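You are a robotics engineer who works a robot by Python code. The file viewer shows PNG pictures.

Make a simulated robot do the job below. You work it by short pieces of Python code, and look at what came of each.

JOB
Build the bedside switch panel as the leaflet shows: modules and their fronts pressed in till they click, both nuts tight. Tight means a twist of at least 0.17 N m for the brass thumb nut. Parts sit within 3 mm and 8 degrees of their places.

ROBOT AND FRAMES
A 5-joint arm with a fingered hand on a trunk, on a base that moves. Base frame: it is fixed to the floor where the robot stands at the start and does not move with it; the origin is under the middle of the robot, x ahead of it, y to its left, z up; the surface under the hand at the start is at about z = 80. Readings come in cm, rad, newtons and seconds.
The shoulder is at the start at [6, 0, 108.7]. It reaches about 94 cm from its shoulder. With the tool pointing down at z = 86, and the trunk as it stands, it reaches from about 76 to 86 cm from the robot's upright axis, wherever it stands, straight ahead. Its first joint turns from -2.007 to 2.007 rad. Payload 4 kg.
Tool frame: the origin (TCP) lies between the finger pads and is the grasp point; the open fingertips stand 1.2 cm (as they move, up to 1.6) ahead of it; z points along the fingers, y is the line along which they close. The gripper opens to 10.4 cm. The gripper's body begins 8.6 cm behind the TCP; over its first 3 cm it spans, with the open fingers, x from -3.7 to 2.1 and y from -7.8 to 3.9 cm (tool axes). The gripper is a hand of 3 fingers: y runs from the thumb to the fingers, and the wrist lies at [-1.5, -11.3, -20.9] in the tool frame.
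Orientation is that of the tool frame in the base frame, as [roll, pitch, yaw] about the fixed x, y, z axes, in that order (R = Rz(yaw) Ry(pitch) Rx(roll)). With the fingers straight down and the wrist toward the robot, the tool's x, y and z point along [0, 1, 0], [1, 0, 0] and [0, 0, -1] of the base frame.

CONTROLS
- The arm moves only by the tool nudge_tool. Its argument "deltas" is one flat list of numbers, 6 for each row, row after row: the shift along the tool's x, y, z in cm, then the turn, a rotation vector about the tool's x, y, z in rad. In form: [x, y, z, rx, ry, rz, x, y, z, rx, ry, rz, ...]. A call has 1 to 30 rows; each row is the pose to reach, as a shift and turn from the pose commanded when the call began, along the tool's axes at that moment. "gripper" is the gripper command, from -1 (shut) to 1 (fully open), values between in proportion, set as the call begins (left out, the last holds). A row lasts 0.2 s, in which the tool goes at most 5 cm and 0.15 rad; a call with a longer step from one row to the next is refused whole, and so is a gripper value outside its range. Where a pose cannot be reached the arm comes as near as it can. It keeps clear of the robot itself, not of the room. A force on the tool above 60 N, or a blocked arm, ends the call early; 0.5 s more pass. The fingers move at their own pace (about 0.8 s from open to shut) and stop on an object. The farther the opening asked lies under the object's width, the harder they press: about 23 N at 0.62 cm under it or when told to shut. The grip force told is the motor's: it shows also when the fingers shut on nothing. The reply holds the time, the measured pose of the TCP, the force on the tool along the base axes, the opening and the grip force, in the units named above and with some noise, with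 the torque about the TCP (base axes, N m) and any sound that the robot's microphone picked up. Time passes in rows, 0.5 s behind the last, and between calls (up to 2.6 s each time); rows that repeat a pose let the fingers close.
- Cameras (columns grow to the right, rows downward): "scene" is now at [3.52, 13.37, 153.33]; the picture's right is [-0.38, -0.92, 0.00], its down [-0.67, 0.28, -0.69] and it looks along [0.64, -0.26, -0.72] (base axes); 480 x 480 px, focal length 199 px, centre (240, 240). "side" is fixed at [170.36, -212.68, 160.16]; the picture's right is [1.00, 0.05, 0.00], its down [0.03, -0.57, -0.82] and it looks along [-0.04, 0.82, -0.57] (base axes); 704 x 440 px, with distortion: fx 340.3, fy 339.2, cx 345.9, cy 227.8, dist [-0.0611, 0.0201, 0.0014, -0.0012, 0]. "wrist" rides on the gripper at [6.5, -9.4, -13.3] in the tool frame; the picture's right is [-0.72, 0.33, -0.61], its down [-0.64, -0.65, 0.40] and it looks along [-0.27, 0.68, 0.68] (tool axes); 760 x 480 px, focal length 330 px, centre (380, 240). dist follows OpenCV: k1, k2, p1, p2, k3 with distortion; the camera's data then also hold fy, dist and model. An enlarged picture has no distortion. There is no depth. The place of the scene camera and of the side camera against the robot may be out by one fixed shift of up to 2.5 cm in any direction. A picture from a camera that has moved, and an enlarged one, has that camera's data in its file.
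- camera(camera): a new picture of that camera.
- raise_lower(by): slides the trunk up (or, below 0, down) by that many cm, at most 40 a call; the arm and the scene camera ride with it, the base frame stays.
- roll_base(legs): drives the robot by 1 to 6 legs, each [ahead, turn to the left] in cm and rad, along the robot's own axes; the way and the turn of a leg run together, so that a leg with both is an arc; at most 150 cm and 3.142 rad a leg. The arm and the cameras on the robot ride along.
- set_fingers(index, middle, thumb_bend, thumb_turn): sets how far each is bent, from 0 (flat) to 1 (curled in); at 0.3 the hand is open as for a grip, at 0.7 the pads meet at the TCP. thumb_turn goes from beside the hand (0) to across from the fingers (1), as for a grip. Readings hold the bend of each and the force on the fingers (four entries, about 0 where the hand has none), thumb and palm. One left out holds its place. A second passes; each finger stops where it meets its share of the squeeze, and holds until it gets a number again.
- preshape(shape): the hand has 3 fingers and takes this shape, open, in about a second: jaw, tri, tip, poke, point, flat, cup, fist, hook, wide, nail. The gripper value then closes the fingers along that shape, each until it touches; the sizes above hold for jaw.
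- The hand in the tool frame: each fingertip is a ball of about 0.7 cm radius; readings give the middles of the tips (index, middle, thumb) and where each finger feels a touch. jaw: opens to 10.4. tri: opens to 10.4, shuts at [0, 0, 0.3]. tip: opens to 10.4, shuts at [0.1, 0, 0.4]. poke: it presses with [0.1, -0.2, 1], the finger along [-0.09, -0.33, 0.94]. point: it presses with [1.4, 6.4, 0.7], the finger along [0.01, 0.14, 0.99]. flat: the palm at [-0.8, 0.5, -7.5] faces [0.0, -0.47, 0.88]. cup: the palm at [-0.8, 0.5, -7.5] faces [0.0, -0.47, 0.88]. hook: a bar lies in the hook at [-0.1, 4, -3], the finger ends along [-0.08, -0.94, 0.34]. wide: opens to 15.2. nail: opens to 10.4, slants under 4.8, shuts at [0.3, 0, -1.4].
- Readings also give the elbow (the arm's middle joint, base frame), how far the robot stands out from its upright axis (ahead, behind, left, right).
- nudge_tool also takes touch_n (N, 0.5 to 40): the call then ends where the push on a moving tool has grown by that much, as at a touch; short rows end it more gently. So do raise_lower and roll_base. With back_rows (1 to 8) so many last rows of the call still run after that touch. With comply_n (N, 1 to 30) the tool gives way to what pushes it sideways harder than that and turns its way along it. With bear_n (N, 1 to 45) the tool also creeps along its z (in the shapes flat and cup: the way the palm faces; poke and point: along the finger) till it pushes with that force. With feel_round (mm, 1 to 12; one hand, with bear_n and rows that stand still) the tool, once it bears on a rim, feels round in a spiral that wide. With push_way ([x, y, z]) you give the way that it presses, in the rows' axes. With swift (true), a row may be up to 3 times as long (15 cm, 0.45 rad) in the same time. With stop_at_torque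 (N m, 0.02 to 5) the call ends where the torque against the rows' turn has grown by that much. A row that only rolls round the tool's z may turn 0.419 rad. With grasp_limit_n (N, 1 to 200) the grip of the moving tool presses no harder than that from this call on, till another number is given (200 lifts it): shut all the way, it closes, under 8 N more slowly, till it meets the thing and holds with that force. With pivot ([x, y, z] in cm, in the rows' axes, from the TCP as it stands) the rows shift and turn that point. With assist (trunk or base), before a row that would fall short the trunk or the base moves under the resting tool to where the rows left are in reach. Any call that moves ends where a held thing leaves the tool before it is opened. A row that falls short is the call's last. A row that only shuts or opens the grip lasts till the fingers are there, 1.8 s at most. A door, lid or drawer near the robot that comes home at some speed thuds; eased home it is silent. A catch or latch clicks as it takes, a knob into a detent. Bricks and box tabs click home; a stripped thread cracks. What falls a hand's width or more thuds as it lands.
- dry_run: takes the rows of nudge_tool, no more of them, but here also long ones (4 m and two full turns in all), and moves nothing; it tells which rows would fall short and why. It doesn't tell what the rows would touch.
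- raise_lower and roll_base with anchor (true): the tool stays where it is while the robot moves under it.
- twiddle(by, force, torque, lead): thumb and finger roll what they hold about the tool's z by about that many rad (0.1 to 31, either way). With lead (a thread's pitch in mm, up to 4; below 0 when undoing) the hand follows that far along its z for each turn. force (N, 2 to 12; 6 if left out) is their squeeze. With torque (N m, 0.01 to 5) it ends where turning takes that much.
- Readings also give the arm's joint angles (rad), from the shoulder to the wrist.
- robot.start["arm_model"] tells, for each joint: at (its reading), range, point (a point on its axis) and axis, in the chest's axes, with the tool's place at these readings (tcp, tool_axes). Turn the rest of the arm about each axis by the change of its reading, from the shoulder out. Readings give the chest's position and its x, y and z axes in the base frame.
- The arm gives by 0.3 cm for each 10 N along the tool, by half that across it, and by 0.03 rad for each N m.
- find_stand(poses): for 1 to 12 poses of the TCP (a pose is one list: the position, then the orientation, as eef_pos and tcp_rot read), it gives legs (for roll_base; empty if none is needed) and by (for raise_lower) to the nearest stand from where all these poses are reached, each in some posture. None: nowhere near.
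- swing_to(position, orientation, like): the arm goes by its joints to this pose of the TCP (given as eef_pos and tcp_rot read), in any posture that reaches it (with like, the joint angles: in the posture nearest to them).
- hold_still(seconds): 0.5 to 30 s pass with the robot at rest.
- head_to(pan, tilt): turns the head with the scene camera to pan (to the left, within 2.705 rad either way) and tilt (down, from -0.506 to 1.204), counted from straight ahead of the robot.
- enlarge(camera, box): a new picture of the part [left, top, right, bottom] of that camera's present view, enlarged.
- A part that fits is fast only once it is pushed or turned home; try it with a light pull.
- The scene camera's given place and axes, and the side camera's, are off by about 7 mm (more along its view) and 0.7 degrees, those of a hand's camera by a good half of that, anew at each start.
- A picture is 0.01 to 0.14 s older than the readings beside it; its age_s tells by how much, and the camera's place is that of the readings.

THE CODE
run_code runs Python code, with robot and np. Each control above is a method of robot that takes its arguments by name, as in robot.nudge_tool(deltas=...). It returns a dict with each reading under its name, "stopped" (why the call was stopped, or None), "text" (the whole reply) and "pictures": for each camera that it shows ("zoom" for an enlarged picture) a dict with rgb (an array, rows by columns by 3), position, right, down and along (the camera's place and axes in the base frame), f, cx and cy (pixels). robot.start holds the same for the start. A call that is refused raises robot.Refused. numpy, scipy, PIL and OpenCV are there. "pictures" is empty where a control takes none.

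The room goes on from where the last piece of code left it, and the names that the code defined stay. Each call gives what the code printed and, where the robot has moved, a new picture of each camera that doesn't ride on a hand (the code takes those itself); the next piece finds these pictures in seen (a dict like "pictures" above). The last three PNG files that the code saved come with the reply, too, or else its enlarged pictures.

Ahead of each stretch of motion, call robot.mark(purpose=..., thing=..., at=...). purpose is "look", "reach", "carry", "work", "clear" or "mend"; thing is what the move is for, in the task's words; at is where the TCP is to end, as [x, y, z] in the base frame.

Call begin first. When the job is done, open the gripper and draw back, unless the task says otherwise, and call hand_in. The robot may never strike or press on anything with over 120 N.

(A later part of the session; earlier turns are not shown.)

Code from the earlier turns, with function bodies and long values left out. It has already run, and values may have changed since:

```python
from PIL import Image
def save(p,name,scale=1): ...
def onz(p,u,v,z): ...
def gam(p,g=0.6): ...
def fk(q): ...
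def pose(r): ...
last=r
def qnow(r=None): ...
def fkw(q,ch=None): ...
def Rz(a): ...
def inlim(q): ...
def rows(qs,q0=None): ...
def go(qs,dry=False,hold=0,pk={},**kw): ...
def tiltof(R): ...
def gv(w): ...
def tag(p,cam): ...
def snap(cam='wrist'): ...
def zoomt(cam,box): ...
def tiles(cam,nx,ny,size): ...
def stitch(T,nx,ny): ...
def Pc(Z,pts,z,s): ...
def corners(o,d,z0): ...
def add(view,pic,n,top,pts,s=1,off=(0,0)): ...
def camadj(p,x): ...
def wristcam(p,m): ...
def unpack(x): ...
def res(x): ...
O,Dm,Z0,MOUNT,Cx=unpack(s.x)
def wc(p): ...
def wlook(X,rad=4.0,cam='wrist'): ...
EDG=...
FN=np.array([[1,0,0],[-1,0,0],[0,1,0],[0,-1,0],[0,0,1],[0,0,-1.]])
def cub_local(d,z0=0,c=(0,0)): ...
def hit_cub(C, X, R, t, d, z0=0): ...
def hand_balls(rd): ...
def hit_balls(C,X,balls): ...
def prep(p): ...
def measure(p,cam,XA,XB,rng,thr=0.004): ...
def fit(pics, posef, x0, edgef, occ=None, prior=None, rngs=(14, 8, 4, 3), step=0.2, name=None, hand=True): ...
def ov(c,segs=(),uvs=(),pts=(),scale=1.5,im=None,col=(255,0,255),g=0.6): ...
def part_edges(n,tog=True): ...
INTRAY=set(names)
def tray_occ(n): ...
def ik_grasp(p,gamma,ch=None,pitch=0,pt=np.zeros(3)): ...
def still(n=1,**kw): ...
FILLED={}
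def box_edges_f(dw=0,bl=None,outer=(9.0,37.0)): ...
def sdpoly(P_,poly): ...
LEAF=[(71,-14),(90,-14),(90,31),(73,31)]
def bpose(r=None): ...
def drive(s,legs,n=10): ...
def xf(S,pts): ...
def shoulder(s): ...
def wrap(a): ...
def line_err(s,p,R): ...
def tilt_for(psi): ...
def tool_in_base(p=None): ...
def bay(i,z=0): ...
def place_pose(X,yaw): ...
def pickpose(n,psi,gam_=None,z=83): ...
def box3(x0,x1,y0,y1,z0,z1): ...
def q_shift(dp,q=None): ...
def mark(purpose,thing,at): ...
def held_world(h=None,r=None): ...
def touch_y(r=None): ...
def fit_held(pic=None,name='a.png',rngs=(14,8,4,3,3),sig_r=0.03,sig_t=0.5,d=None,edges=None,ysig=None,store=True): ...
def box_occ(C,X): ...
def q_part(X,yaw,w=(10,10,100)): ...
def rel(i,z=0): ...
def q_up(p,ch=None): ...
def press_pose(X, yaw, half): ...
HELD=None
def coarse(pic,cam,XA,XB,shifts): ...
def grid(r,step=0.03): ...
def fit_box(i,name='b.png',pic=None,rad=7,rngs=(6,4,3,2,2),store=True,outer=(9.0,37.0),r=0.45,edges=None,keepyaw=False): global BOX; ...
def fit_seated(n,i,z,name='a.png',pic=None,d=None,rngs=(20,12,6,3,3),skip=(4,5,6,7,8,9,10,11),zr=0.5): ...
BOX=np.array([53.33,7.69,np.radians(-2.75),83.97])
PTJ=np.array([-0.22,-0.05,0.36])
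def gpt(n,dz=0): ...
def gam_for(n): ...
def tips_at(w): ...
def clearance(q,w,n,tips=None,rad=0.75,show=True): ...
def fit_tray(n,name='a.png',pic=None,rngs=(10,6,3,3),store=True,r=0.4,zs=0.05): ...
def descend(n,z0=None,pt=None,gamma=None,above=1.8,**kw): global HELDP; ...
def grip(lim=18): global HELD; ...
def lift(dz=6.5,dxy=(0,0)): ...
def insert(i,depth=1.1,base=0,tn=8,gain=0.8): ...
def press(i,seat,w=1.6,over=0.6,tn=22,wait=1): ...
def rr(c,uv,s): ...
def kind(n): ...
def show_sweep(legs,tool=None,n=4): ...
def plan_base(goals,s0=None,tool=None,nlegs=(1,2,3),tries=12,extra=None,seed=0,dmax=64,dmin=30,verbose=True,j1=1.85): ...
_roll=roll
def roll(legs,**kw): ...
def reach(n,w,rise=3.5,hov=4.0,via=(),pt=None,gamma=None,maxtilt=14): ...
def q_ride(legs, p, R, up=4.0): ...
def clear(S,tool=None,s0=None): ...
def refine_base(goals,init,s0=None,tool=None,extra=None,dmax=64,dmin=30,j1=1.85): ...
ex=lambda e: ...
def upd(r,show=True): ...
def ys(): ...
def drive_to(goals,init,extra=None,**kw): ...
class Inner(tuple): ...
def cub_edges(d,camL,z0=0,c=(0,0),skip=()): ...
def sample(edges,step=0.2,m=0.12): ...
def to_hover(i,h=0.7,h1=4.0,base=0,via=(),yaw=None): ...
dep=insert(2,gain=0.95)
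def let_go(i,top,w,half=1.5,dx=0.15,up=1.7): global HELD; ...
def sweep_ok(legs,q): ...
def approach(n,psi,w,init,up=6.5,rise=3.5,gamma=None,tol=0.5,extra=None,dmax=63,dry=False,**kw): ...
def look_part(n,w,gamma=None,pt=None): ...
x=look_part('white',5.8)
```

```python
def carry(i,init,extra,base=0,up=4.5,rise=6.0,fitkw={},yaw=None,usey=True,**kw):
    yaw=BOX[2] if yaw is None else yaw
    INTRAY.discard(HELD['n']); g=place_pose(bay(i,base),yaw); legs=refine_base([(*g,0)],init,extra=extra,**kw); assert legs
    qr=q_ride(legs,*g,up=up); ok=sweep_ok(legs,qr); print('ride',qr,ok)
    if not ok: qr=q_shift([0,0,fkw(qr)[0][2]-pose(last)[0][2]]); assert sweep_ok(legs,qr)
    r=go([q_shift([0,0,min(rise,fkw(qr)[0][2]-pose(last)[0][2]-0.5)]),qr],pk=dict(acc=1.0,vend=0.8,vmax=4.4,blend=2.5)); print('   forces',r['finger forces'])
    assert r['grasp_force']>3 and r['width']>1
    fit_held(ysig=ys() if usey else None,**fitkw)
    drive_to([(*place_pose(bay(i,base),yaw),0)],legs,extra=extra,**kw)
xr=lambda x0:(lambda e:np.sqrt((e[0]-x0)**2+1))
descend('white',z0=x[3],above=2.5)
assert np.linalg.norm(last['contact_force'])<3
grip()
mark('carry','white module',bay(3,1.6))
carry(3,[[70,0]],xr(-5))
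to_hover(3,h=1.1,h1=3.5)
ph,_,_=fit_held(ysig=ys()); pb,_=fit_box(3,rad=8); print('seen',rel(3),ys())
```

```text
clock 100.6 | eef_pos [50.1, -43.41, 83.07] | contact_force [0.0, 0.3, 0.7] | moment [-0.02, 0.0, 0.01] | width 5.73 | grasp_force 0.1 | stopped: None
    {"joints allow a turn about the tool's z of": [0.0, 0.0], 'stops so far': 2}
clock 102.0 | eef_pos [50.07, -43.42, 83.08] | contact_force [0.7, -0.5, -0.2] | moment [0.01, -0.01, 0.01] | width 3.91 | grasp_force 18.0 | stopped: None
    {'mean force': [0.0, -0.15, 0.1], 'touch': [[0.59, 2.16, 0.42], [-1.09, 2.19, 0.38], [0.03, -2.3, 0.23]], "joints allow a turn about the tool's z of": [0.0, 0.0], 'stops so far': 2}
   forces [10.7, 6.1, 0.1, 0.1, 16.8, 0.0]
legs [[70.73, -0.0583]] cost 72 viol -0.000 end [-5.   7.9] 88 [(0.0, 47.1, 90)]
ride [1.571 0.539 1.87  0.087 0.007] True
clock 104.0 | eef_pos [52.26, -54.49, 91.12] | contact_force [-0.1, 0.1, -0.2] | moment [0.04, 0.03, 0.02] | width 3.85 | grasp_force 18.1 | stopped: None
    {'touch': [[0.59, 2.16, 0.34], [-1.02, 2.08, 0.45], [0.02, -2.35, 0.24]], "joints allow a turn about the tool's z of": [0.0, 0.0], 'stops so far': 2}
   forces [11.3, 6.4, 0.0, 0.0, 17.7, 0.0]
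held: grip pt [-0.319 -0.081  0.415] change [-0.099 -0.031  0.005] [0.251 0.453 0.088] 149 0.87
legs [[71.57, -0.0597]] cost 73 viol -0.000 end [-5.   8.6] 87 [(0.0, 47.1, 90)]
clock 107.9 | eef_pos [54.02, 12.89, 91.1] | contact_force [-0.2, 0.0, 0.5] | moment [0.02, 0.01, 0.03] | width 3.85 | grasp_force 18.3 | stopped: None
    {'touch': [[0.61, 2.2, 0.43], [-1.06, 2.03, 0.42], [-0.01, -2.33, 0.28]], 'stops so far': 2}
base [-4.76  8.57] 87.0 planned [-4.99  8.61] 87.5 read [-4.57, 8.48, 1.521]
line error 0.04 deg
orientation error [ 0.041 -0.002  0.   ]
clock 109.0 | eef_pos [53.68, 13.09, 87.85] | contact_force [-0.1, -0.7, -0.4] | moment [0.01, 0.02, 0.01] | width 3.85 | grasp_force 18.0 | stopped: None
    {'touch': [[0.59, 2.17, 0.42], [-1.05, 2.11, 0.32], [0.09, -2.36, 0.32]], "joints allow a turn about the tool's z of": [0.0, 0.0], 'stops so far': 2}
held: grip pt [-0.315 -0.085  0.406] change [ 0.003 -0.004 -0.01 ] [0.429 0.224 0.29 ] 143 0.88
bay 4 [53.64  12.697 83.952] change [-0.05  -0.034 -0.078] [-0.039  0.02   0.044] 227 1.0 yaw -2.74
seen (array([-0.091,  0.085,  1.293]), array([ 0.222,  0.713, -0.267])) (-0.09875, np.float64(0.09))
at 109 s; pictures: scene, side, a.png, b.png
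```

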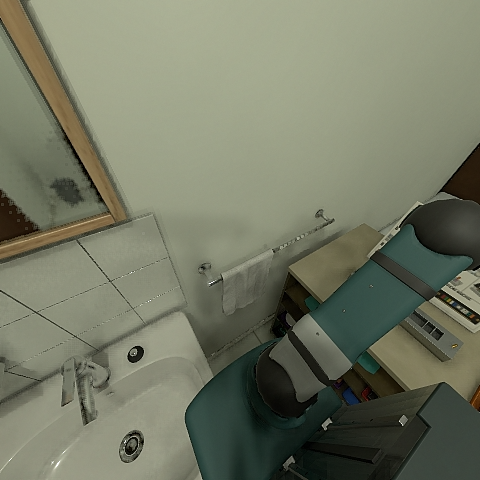

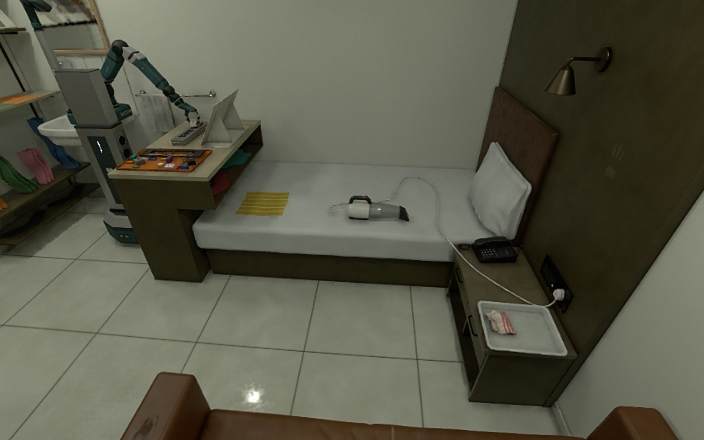

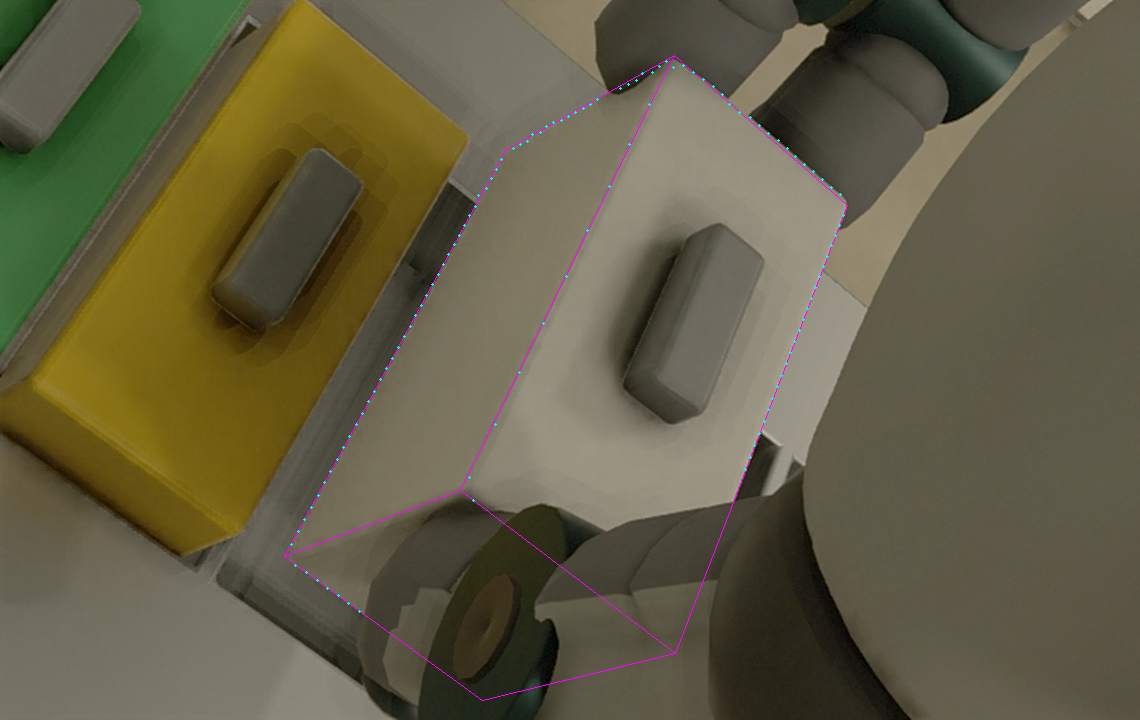

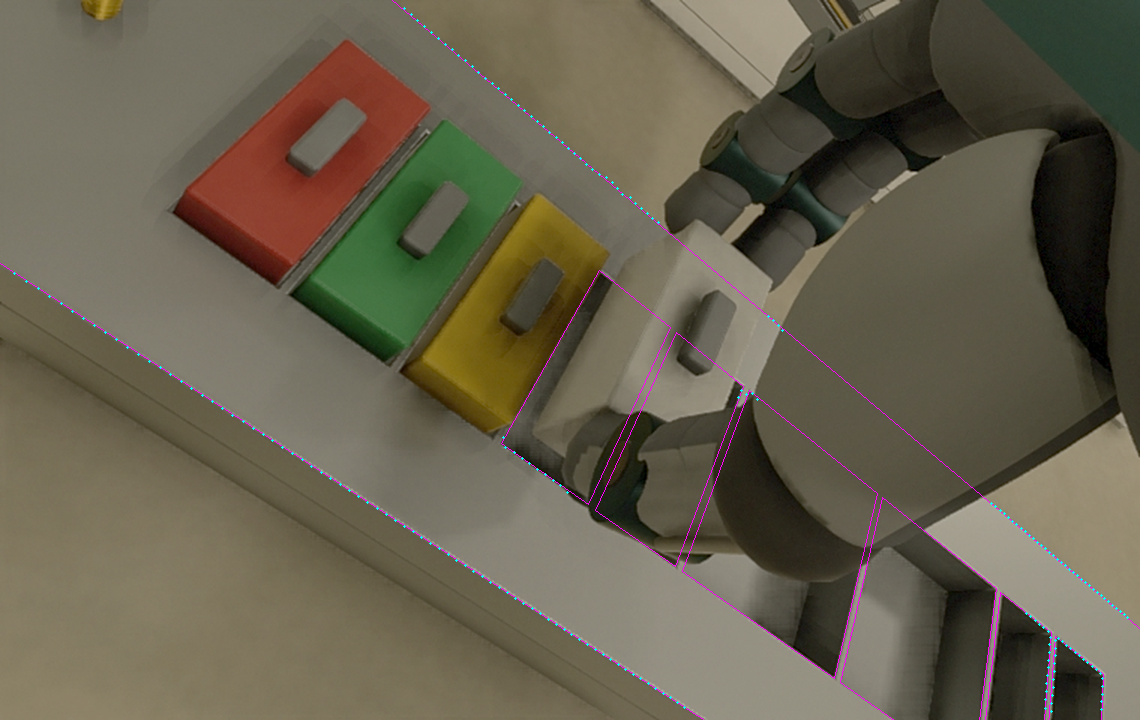

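```python
for j,n in enumerate(['red','green','yellow']): fit_seated(n,j,0.95,name=None,pic=pb,zr=0.3)
mark('work','white module',bay(3,1.3))
dep=insert(3,gain=0.95)
assert dep>0.7
let_go(3,2.7-dep,5.6)
r=press(3,0.95)
FILLED[3]=('white',1.0)
pb,_=fit_box(3,rad=8,keepyaw=True,name=None); h=fit_seated('white',3,1.0,zr=0.5)
```

```text
red top above box 0.97 side offset -0.07 yaw 0.3 97 1.0
green top above box 0.95 side offset -0.03 yaw 0.2 60 0.98
yellow top above box 0.90 side offset -0.05 yaw -0.8 70 1.0
clock 110.9 | eef_pos [53.73, 12.97, 85.5] | contact_force [-0.4, 1.5, 1.7] | moment [0.0, 0.04, -0.01] | width 3.86 | grasp_force 17.6 | stopped: None
    {'touch': [[0.61, 2.09, 0.38], [-1.15, 2.07, 0.31], [0.16, -2.36, 0.32]], "joints allow a turn about the tool's z of": [0.0, 0.0], 'stops so far': 2}
   sank 2.35 of 2.39
clock 112.4 | eef_pos [53.72, 12.96, 87.21] | contact_force [0.6, 0.7, 0.4] | moment [0.01, 0.0, -0.04] | width 5.52 | grasp_force 0.0 | stopped: None
    {"joints allow a turn about the tool's z of": [0.0, 0.0], 'stops so far': 2}
clock 115.3 | eef_pos [53.7, 12.98, 86.08] | contact_force [-6.2, -0.1, 17.1] | moment [0.05, 0.33, 0.06] | width 1.72 | grasp_force 0.0 | stopped: None
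    {'touch': [None, None, [0.35, -1.73, 1.1]], "joints allow a turn about the tool's z of": [0.0, 0.0], 'heard': 'snap', 'stops so far': 2}
   forces [0.1, 0.0, 0.0, 0.1, 16.8, 0.0]
bay 4 [53.623 12.605 83.905] change [-0.017 -0.092 -0.047] [ 0.006 -0.001 -0.011] 273 1.0 yaw -2.75
white top above box 0.78 side offset -0.06 yaw -0.9 12 1.0
at 115 s; pictures: scene, side, a.png
```

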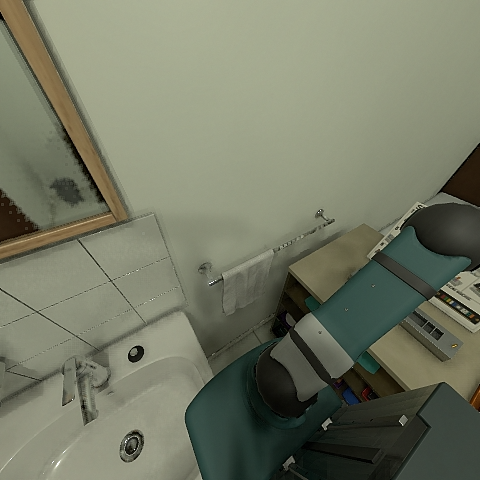

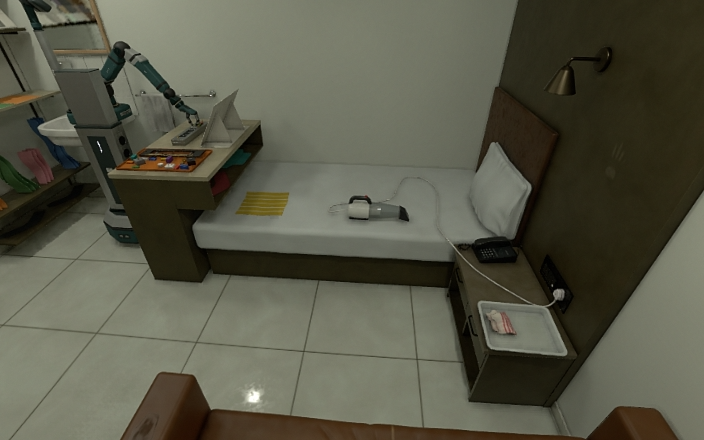

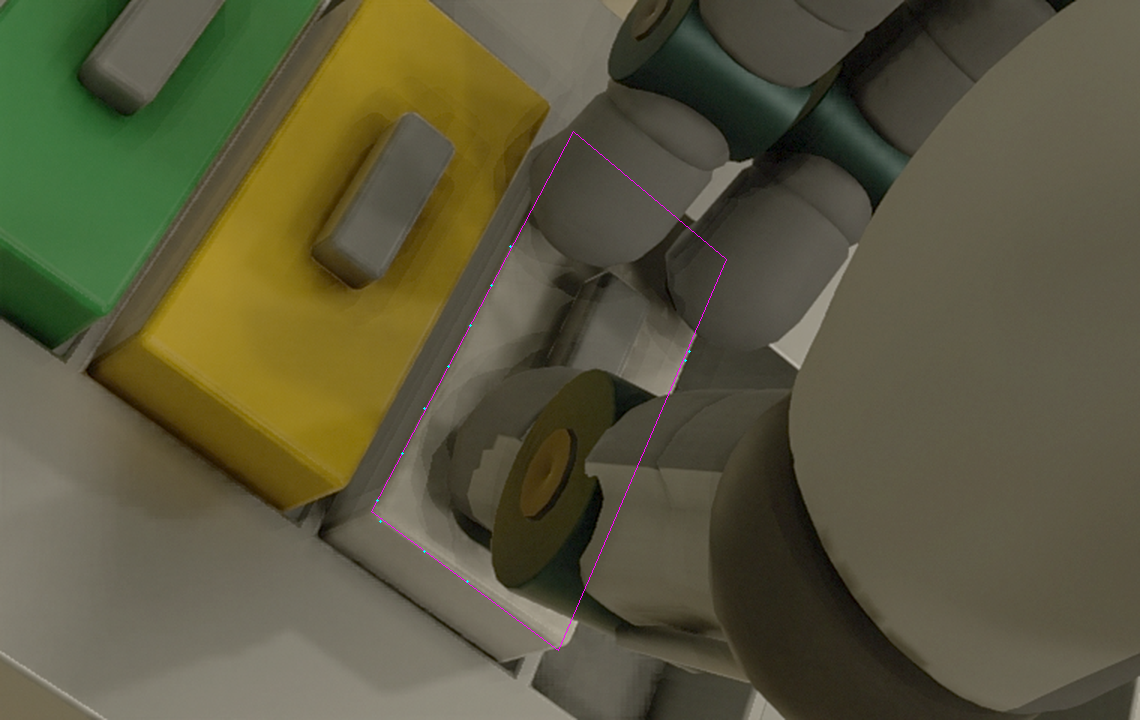

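```python
RIMZ=81.55
legs=plan_base([(*pickpose('blue',0),np.radians(4))],tries=10,dmax=66,nlegs=(1,2)); show_sweep(legs)
```

```text
legs [[-19.34, 0.3754], [-17.09, -0.4747]] cost 64 end [ -0.9 -27.3] 81 [(4.0, 66.0, 101)]
  base   -4.9    8.6   87  tool   53.7   13.0
  base   -5.0    3.8   92  tool   53.0   13.6
  base   -4.5   -1.1   98  tool   52.3   14.2
  base   -3.6   -5.8  103  tool   51.5   14.7
  base   -2.3  -10.5  109  tool   50.6   15.1
  base   -1.2  -14.6  102  tool   54.4    4.6
  base   -0.6  -18.8   95  tool   56.9   -6.4
  base   -0.5  -23.1   88  tool   58.1  -17.5
  base   -0.9  -27.3   81  tool   57.9  -28.8
at 115 s; pictures: none, as the robot has not moved
```

```python
mark('reach','blue module',gpt('blue',0.35))
approach('blue',4,5.7,legs,dmax=66.3,up=5.5)
x=look_part('blue',5.7)
```

```text
legs [[-18.77, 0.3139], [-18.62, -0.3219]] cost 41 viol -0.000 end [ -1.1 -28.4] 87 [(0.1, 66.3, 106)]
ride posture [1.851 1.126 0.852 0.516 0.09 ] sweep ok False True
clock 115.9 | eef_pos [53.89, 12.98, 86.11] | contact_force [-0.4, -1.3, 2.0] | moment [0.02, 0.03, 0.02] | width 1.64 | grasp_force 0.1 | stopped: stopped in row 1: the held thing left the tool; the commanded pose is now the measured one
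    {'touch': [None, None, [0.26, -2.01, 1.25]], "joints allow a turn about the tool's z of": [0.0, 0.0], 'stops so far': 2, 'stopped in row 1': 'the held thing left the tool; the commanded pose is now the measured one'}
clock 119.0 | eef_pos [57.97, -24.61, 86.2] | contact_force [0.1, -2.4, 1.6] | moment [-0.02, -0.07, -0.04] | width 1.72 | grasp_force 0.1 | stopped: None
    {'touch': [[0.81, 1.61, 1.15], [-0.61, 1.53, 0.7], None], 'heard': 'thud, thud, thud, thud', 'stops so far': 2}
base [ -0.82 -28.52] 86.6 planned [ -1.02 -28.55] 86.6 read [-0.79, -28.67, 1.51]
tilt 3.2 [1.848 1.139 0.871 0.484 0.093]
clock 121.5 | eef_pos [73.08, -46.32, 86.94] | contact_force [0.1, 0.9, -1.6] | moment [0.0, -0.02, 0.02] | width 5.67 | grasp_force 0.0 | stopped: None
    {"joints allow a turn about the tool's z of": [0.0, 0.0], 'stops so far': 2}
blue xy [ 73.243 -46.611] yaw -23.5 z0 80.43 was [ 73.243 -46.611] -23.5 27 1.0
Traceback (most recent call last):
  File "code59", line 4, in <module>
    x=look_part('blue',5.7)
  File "code55", line 19, in look_part
    x,_p=fit_tray(n,zs=0.08); q,_e=ik_grasp(gpt(n),gam_for(n) if gamma is None else gamma,pt=PTJ if pt is None else pt); clearance(q,w,n); print('tilt %.1f'%tiltof(fkw(q)[1])); return x
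         ~~~~~~~~^^^^^^^^^^^
  File "code38", line 15, in fit_tray
    assert info['n']>70 and np.linalg.norm(x[:2]-PARTS[n][:2])<r+0.4,'bad fit'
           ^^^^^^^^^^^^^^^^^^^^^^^^^^^^^^^^^^^^^^^^^^^^^^^^^^^^^^^^^
AssertionError: bad fit
at 121 s; pictures: scene, side, a.png
```

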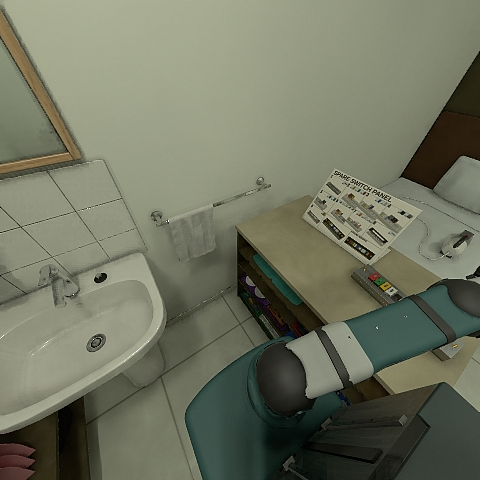

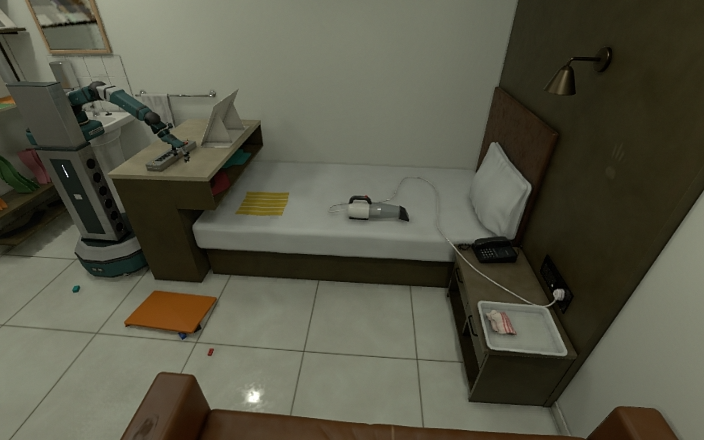

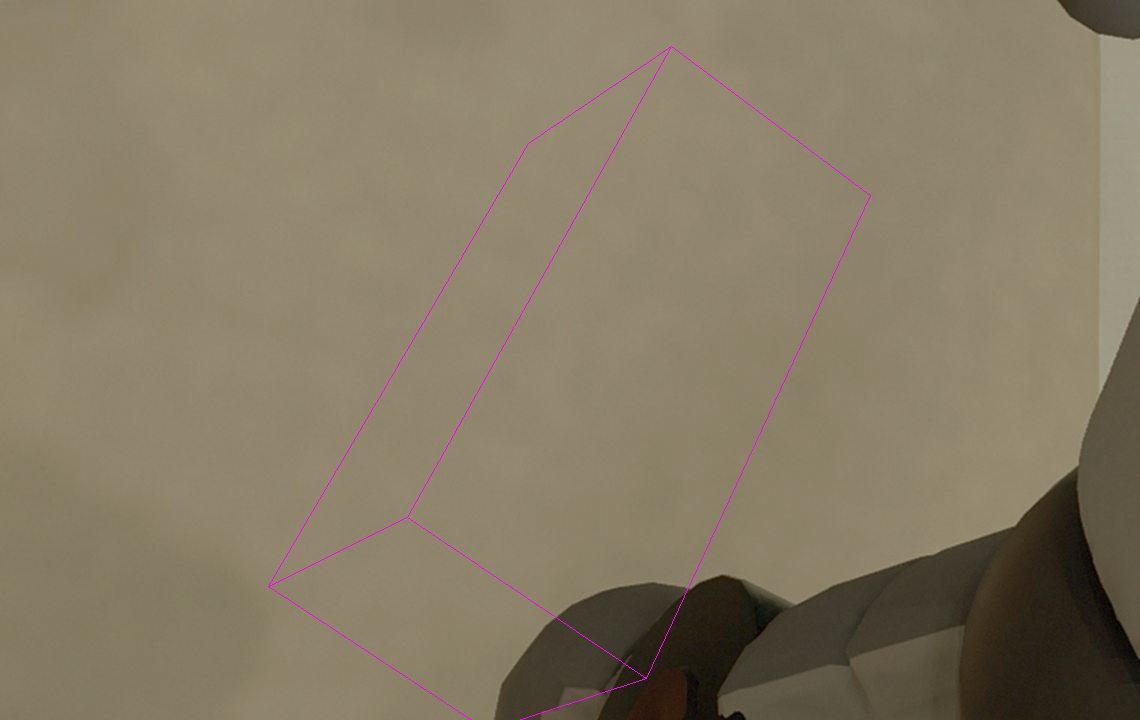

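```python
_go=go
def go(qs,allow=False,**kw):
    r=_go(qs,**kw)
    if kw.get('dry'): return r
    if r['stopped'] and not allow and 'touch_n' not in kw: raise RuntimeError('move stopped: '+r['stopped'])
    if 'thud' in str(r.get('heard')): raise RuntimeError('heard '+r['heard'])
    return r
def roll(legs,zmin=None,**kw):
    p,R=pose(last); assert not last.get('stopped'),'last call was stopped'
    assert p[2]>(ZRIDE if zmin is None else zmin),'hand too low to drive'; assert np.linalg.norm(last['contact_force'])<4.5,'hand in contact'
    r=_roll(legs,**kw); assert not r['stopped'],'base stopped'; assert 'heard' not in r,r['heard']; return r
ZRIDE=88.0
zz=zoomt('side',[50,265,250,390]); save(gam(zz),'a.png',1.8)
zz=zoomt('side',[112,280,229,353]); save(gam(zz),'b.png',1.8)
zz=zoomt('side',[100,115,250,200]); save(gam(zz),'c.png',1.8)
```

```text
at 121 s; pictures: a.png, b.png, c.png
```

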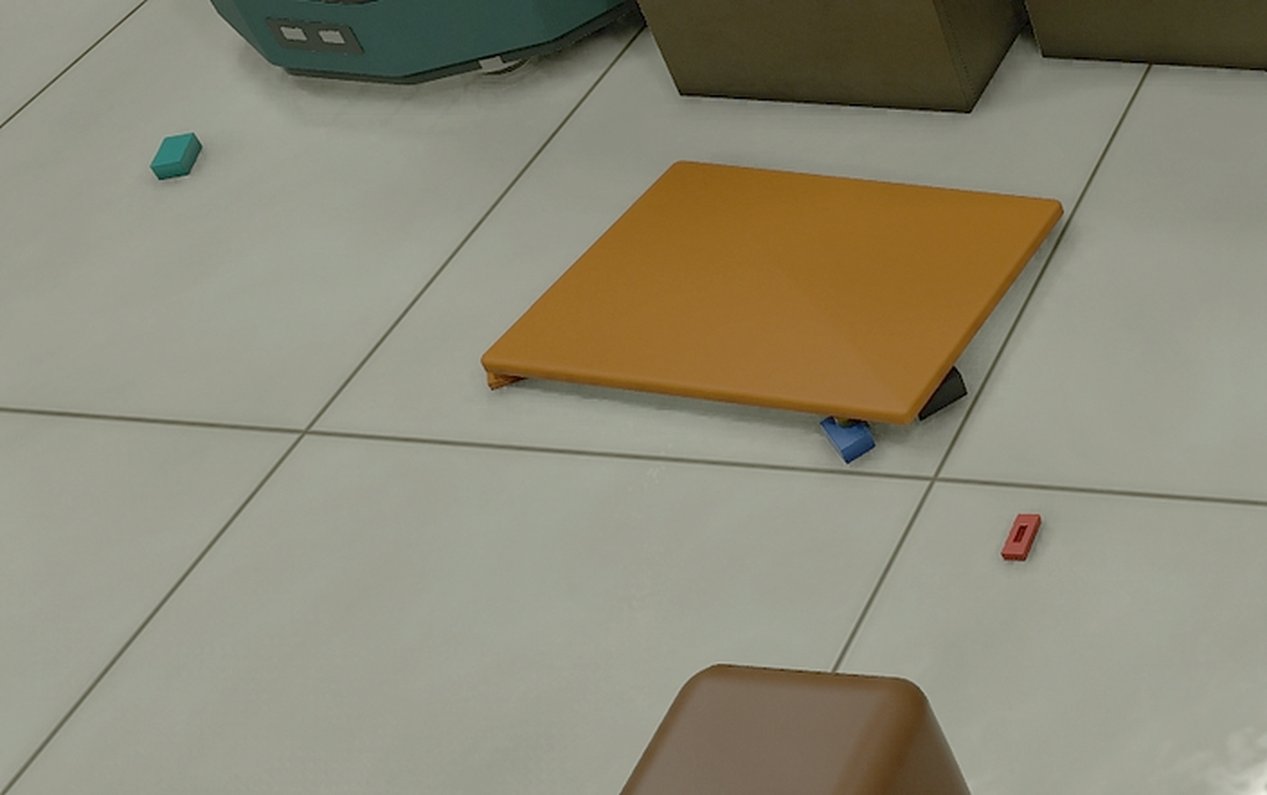

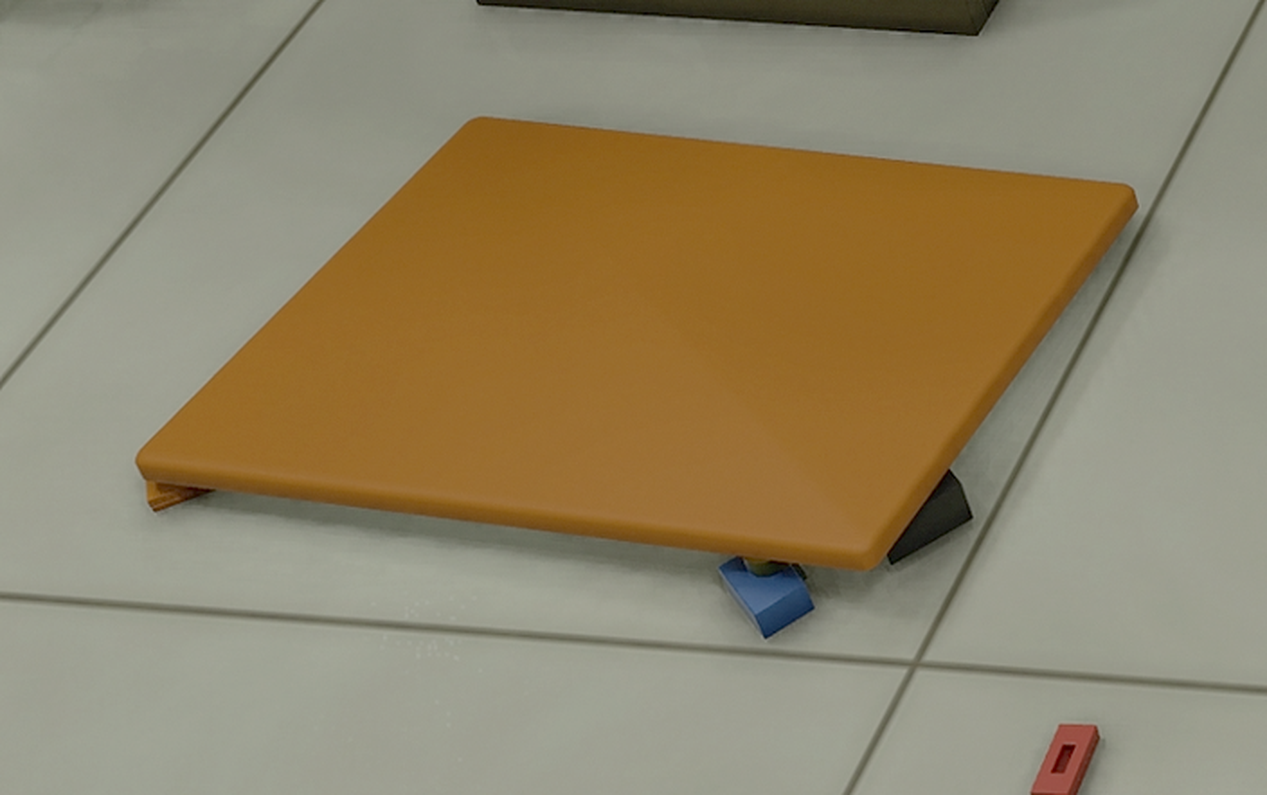

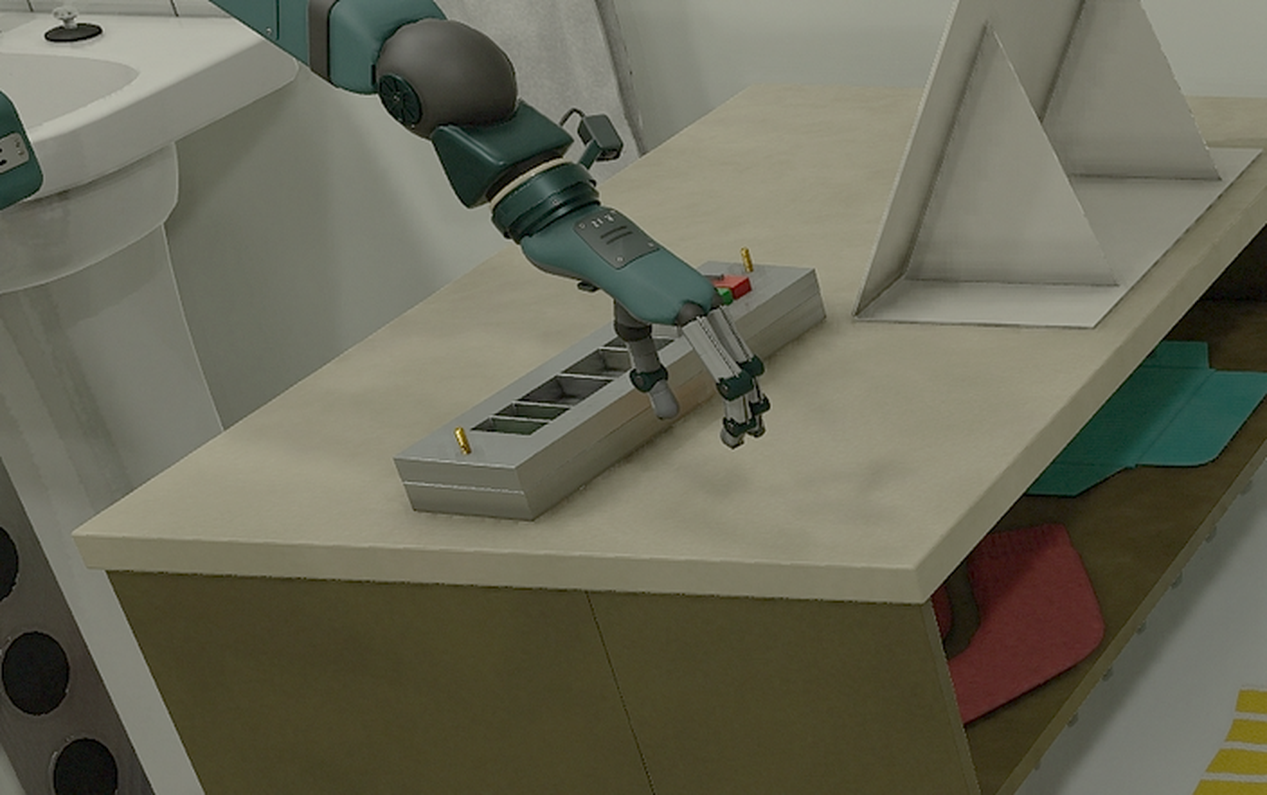

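```python
zc_=camadj(zoomt('side',[100,115,250,200]),Cx['D']); Q=Pc(zc_,[(394,459),(519,467),(816,269)],83.95,1.8); print(Q)
e=Q[2]-Q[1]; yaw=np.arctan2(e[1],e[0])-np.pi/2; cb=(Q[0]+Q[2])/2; print(cb,np.degrees(yaw),np.linalg.norm(e))
za=camadj(zoomt('side',[50,265,250,390]),Cx['D'])
print('teal',Pc(za,[(176,155)],1.5,1.8),'redF',Pc(za,[(1021,536)],1,1.8),'blue',Pc(za,[(848,440)],1.5,1.8),'black',Pc(za,[(945,395)],1.5,1.8))
for h in (1.5,3,5): print(h,Pc(za,[(678,161),(1061,201),(908,415),(481,358)],h,1.8).round(1).tolist())
T=tiles('side',3,2,(704,440))
big=np.vstack([np.hstack([np.array(Image.fromarray(gam(T[j*3+i])['rgb'])) for i in range(3)]) for j in range(2)]); print(big.shape)
for k,b in enumerate([[0,220,280,440],[200,230,480,440]]): save(gam(zoomt('side',b)),'ab'[k]+'.png',1.8)
save(gam(snap()),'c.png',1.5)
```

```text
[[ 52.215 -48.499  83.95 ]
 [ 61.148 -49.204  83.95 ]
 [ 65.764 -12.531  83.95 ]]
[ 58.99  -30.515  83.95 ] -7.174176006584955 36.96223033340678
teal [[-14.993 -66.505   1.5  ]] redF [[  92.631 -106.784    1.   ]] blue [[ 73.005 -98.04    1.5  ]] black [[ 79.902 -92.565   1.5  ]]
1.5 [[39.0, -64.3, 1.5], [81.9, -67.7, 1.5], [77.4, -95.0, 1.5], [33.5, -90.8, 1.5]]
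3 [[40.2, -65.7, 3.0], [82.7, -69.0, 3.0], [78.2, -96.1, 3.0], [34.8, -91.9, 3.0]]
5 [[41.9, -67.6, 5.0], [83.8, -70.9, 5.0], [79.4, -97.6, 5.0], [36.5, -93.5, 5.0]]
(884, 2112, 3)
at 121 s; pictures: a.png, b.png, c.png
```

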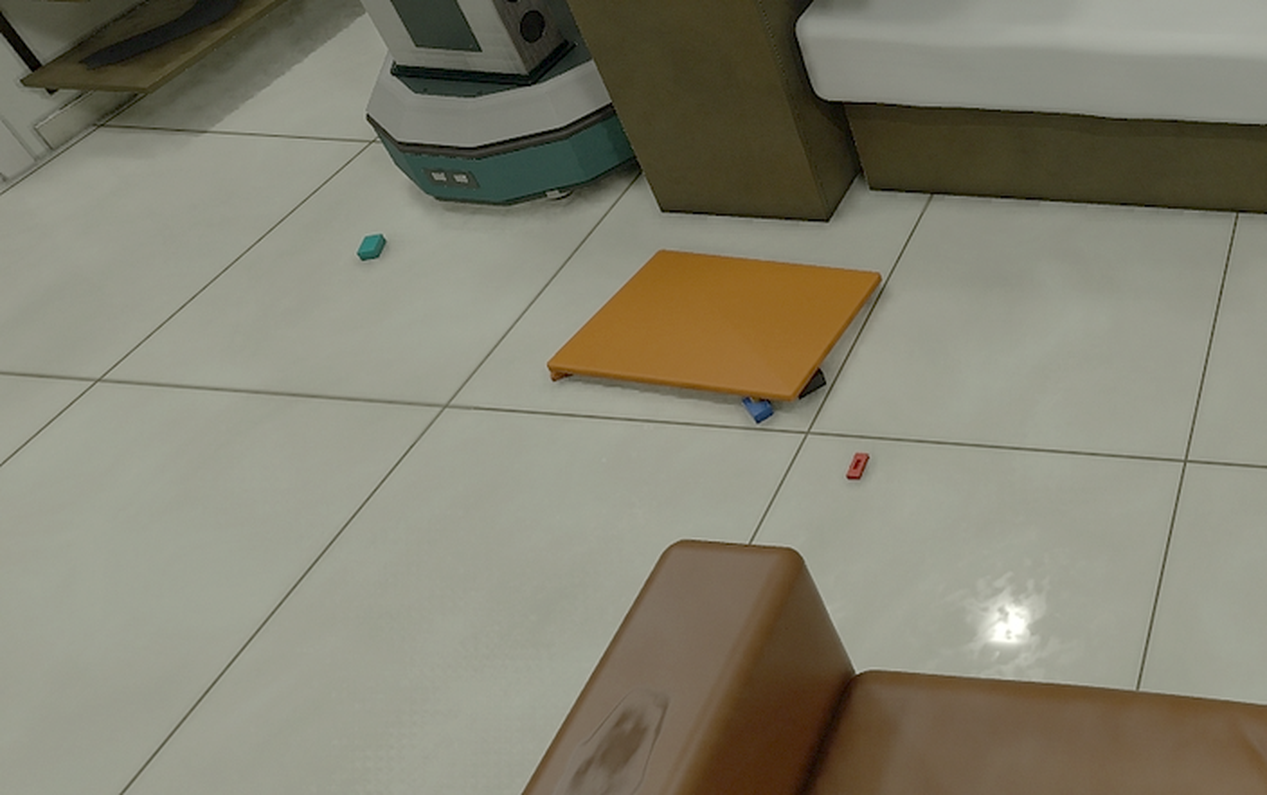

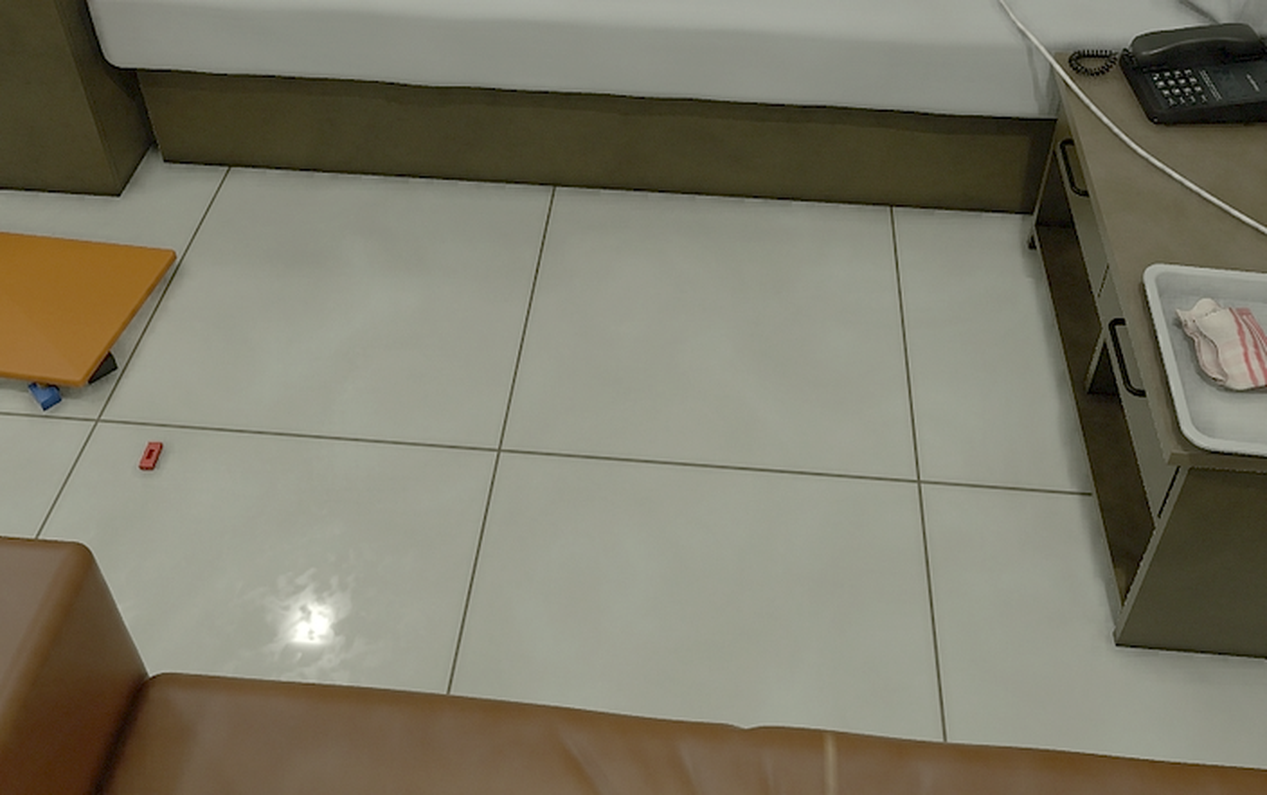

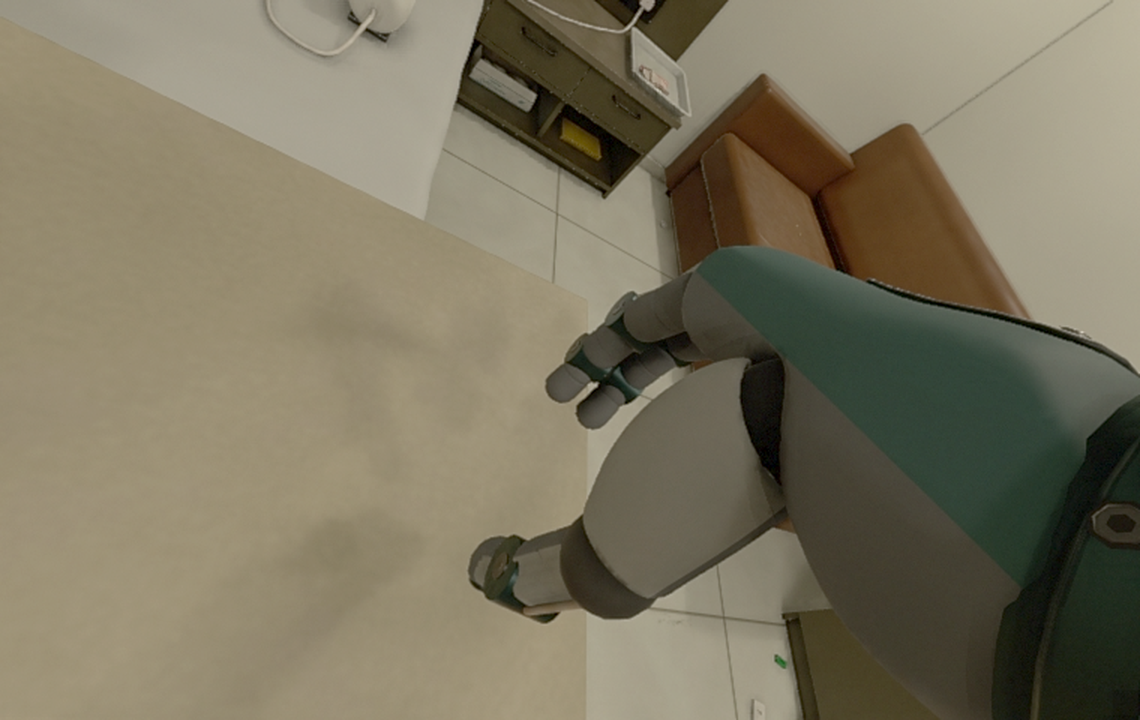

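```python
za=zoomt('wrist',[420,390,562,480]); save(gam(za),'a.png',1.5)
zb=zoomt('wrist',[370,110,497,190]); save(gam(zb),'b.png',1.5)
w=wc(snap()); print(onz(w,780/1.5,661/1.5,1),onz(w,759/1.5,710/1.5,1),onz(w,662/1.5,224/1.5,1))
zc=zoomt('side',[460,340,620,440]); save(gam(zc),'c.png',1.5)
```

```text
[  68.929 -180.206    1.   ] [  57.995 -167.404    1.   ] [ 228.71  -155.032    1.   ]
at 121 s; pictures: a.png, b.png, c.png
```

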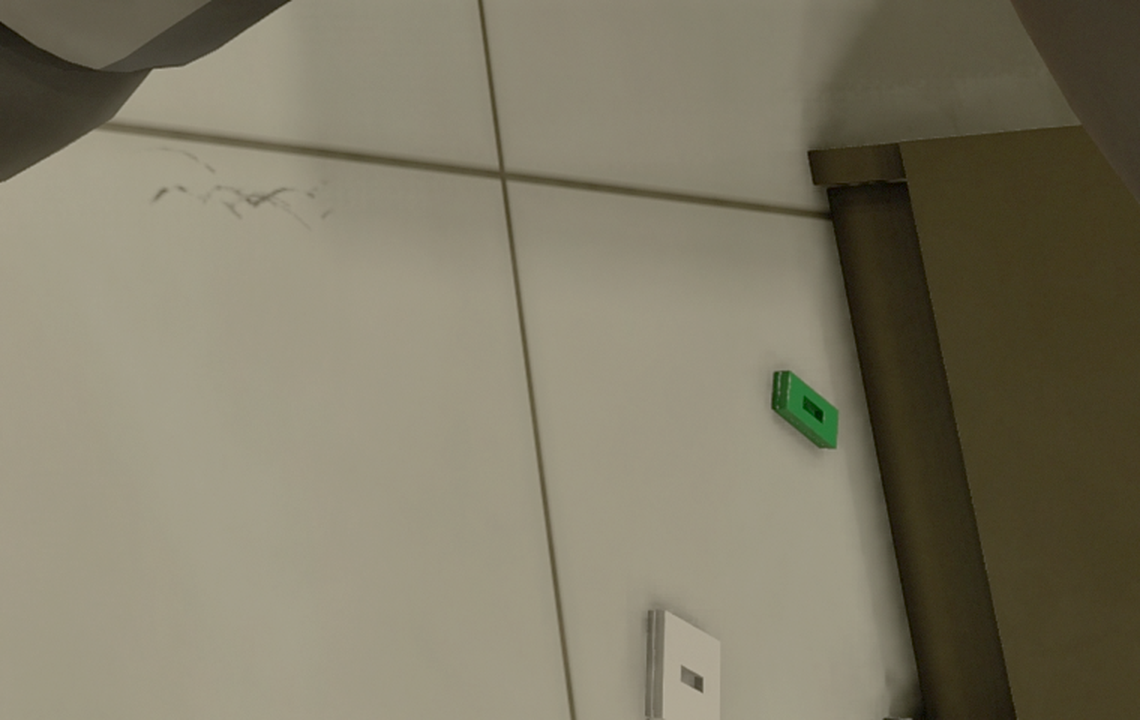

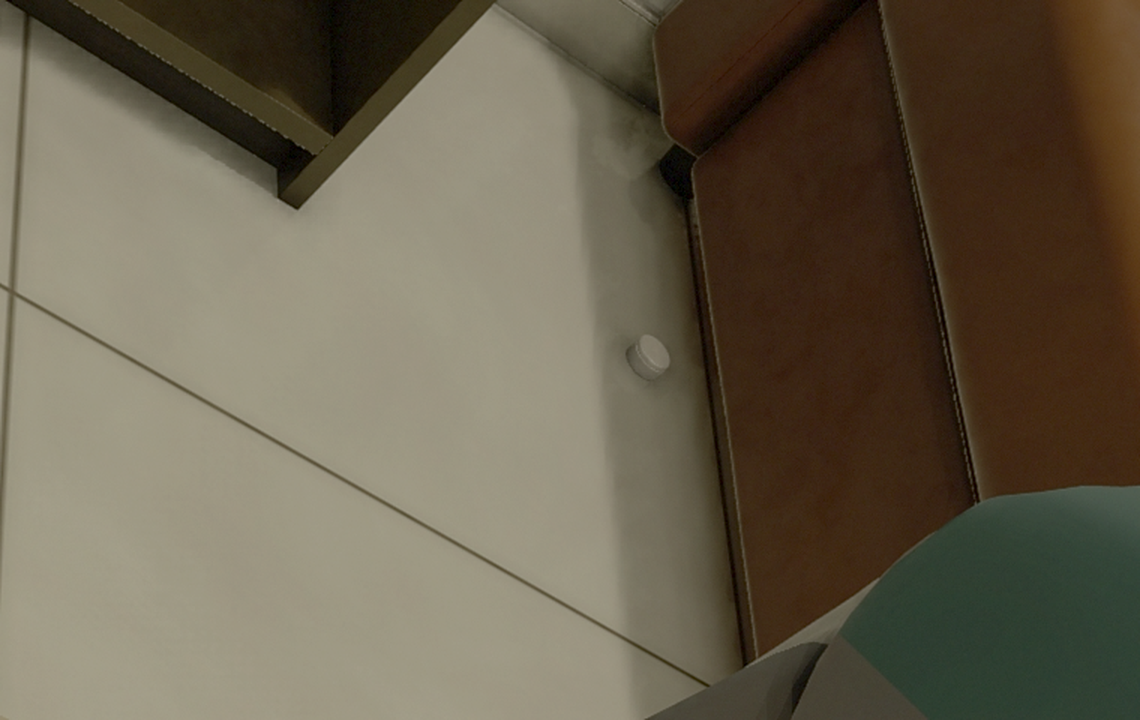

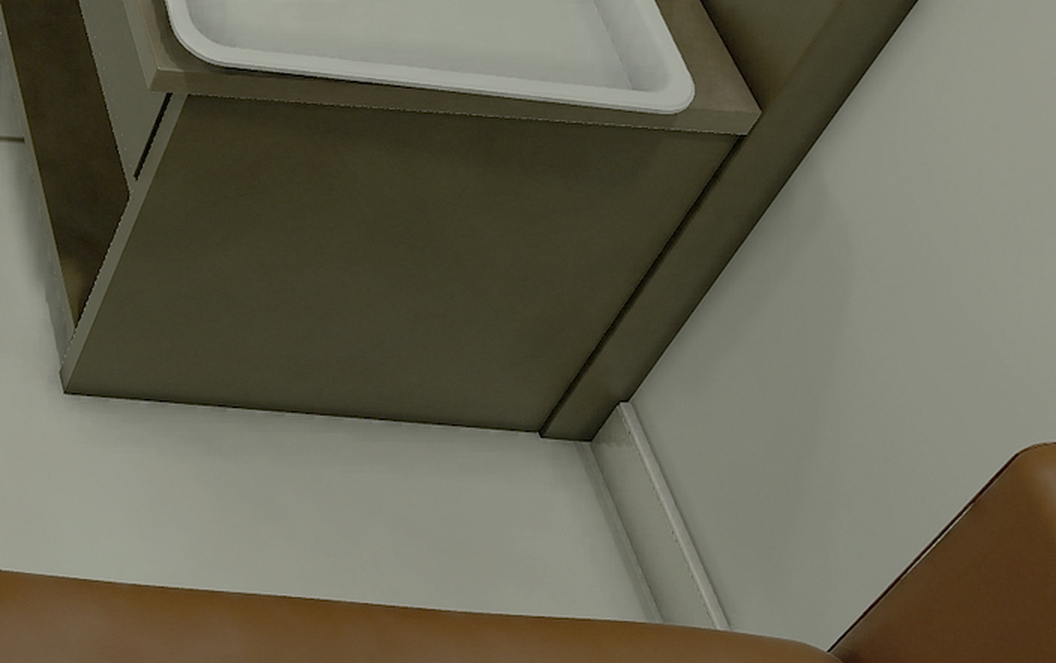

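```python
BOX0=np.array([53.33,7.69,np.radians(-2.75),83.97])
BOX=np.array([58.99,-30.5,np.radians(-7.17),83.97]); INTRAY=set(); ROUND={}; HELD=None
def boxpt(y,z): return np.r_[BOX[:2],BOX[3]]+Rz(BOX[2])@np.array([0,y,z])
q,e=ik_grasp(boxpt(0.6,4.5),BOX[2],pt=PTJ); print(q,e,tiltof(fkw(q)[1]))
mark('mend','box',boxpt(0.6,-1))
go([q_shift([-4,4,3]),q],gripper=1)
pb,_=fit_box(4,rad=11,r=0.9,name='a.png')
```

```text
[ 1.655  0.622  1.804  0.069 -0.024] 1.3293981914869584e-13 -0.8136727980723556
clock 123.6 | eef_pos [59.33, -29.5, 88.93] | contact_force [0.6, 0.4, 0.3] | moment [-0.01, -0.01, -0.04] | width 10.32 | grasp_force 0.0 | stopped: None
    {"joints allow a turn about the tool's z of": [0.0, 0.0], 'stops so far': 2}
bay 5 [ 58.847 -27.287  84.057] change [-0.455  0.733  0.087] [-0.104  0.038  0.398] 360 0.98 yaw -6.77
at 124 s; pictures: scene, side, a.png
```

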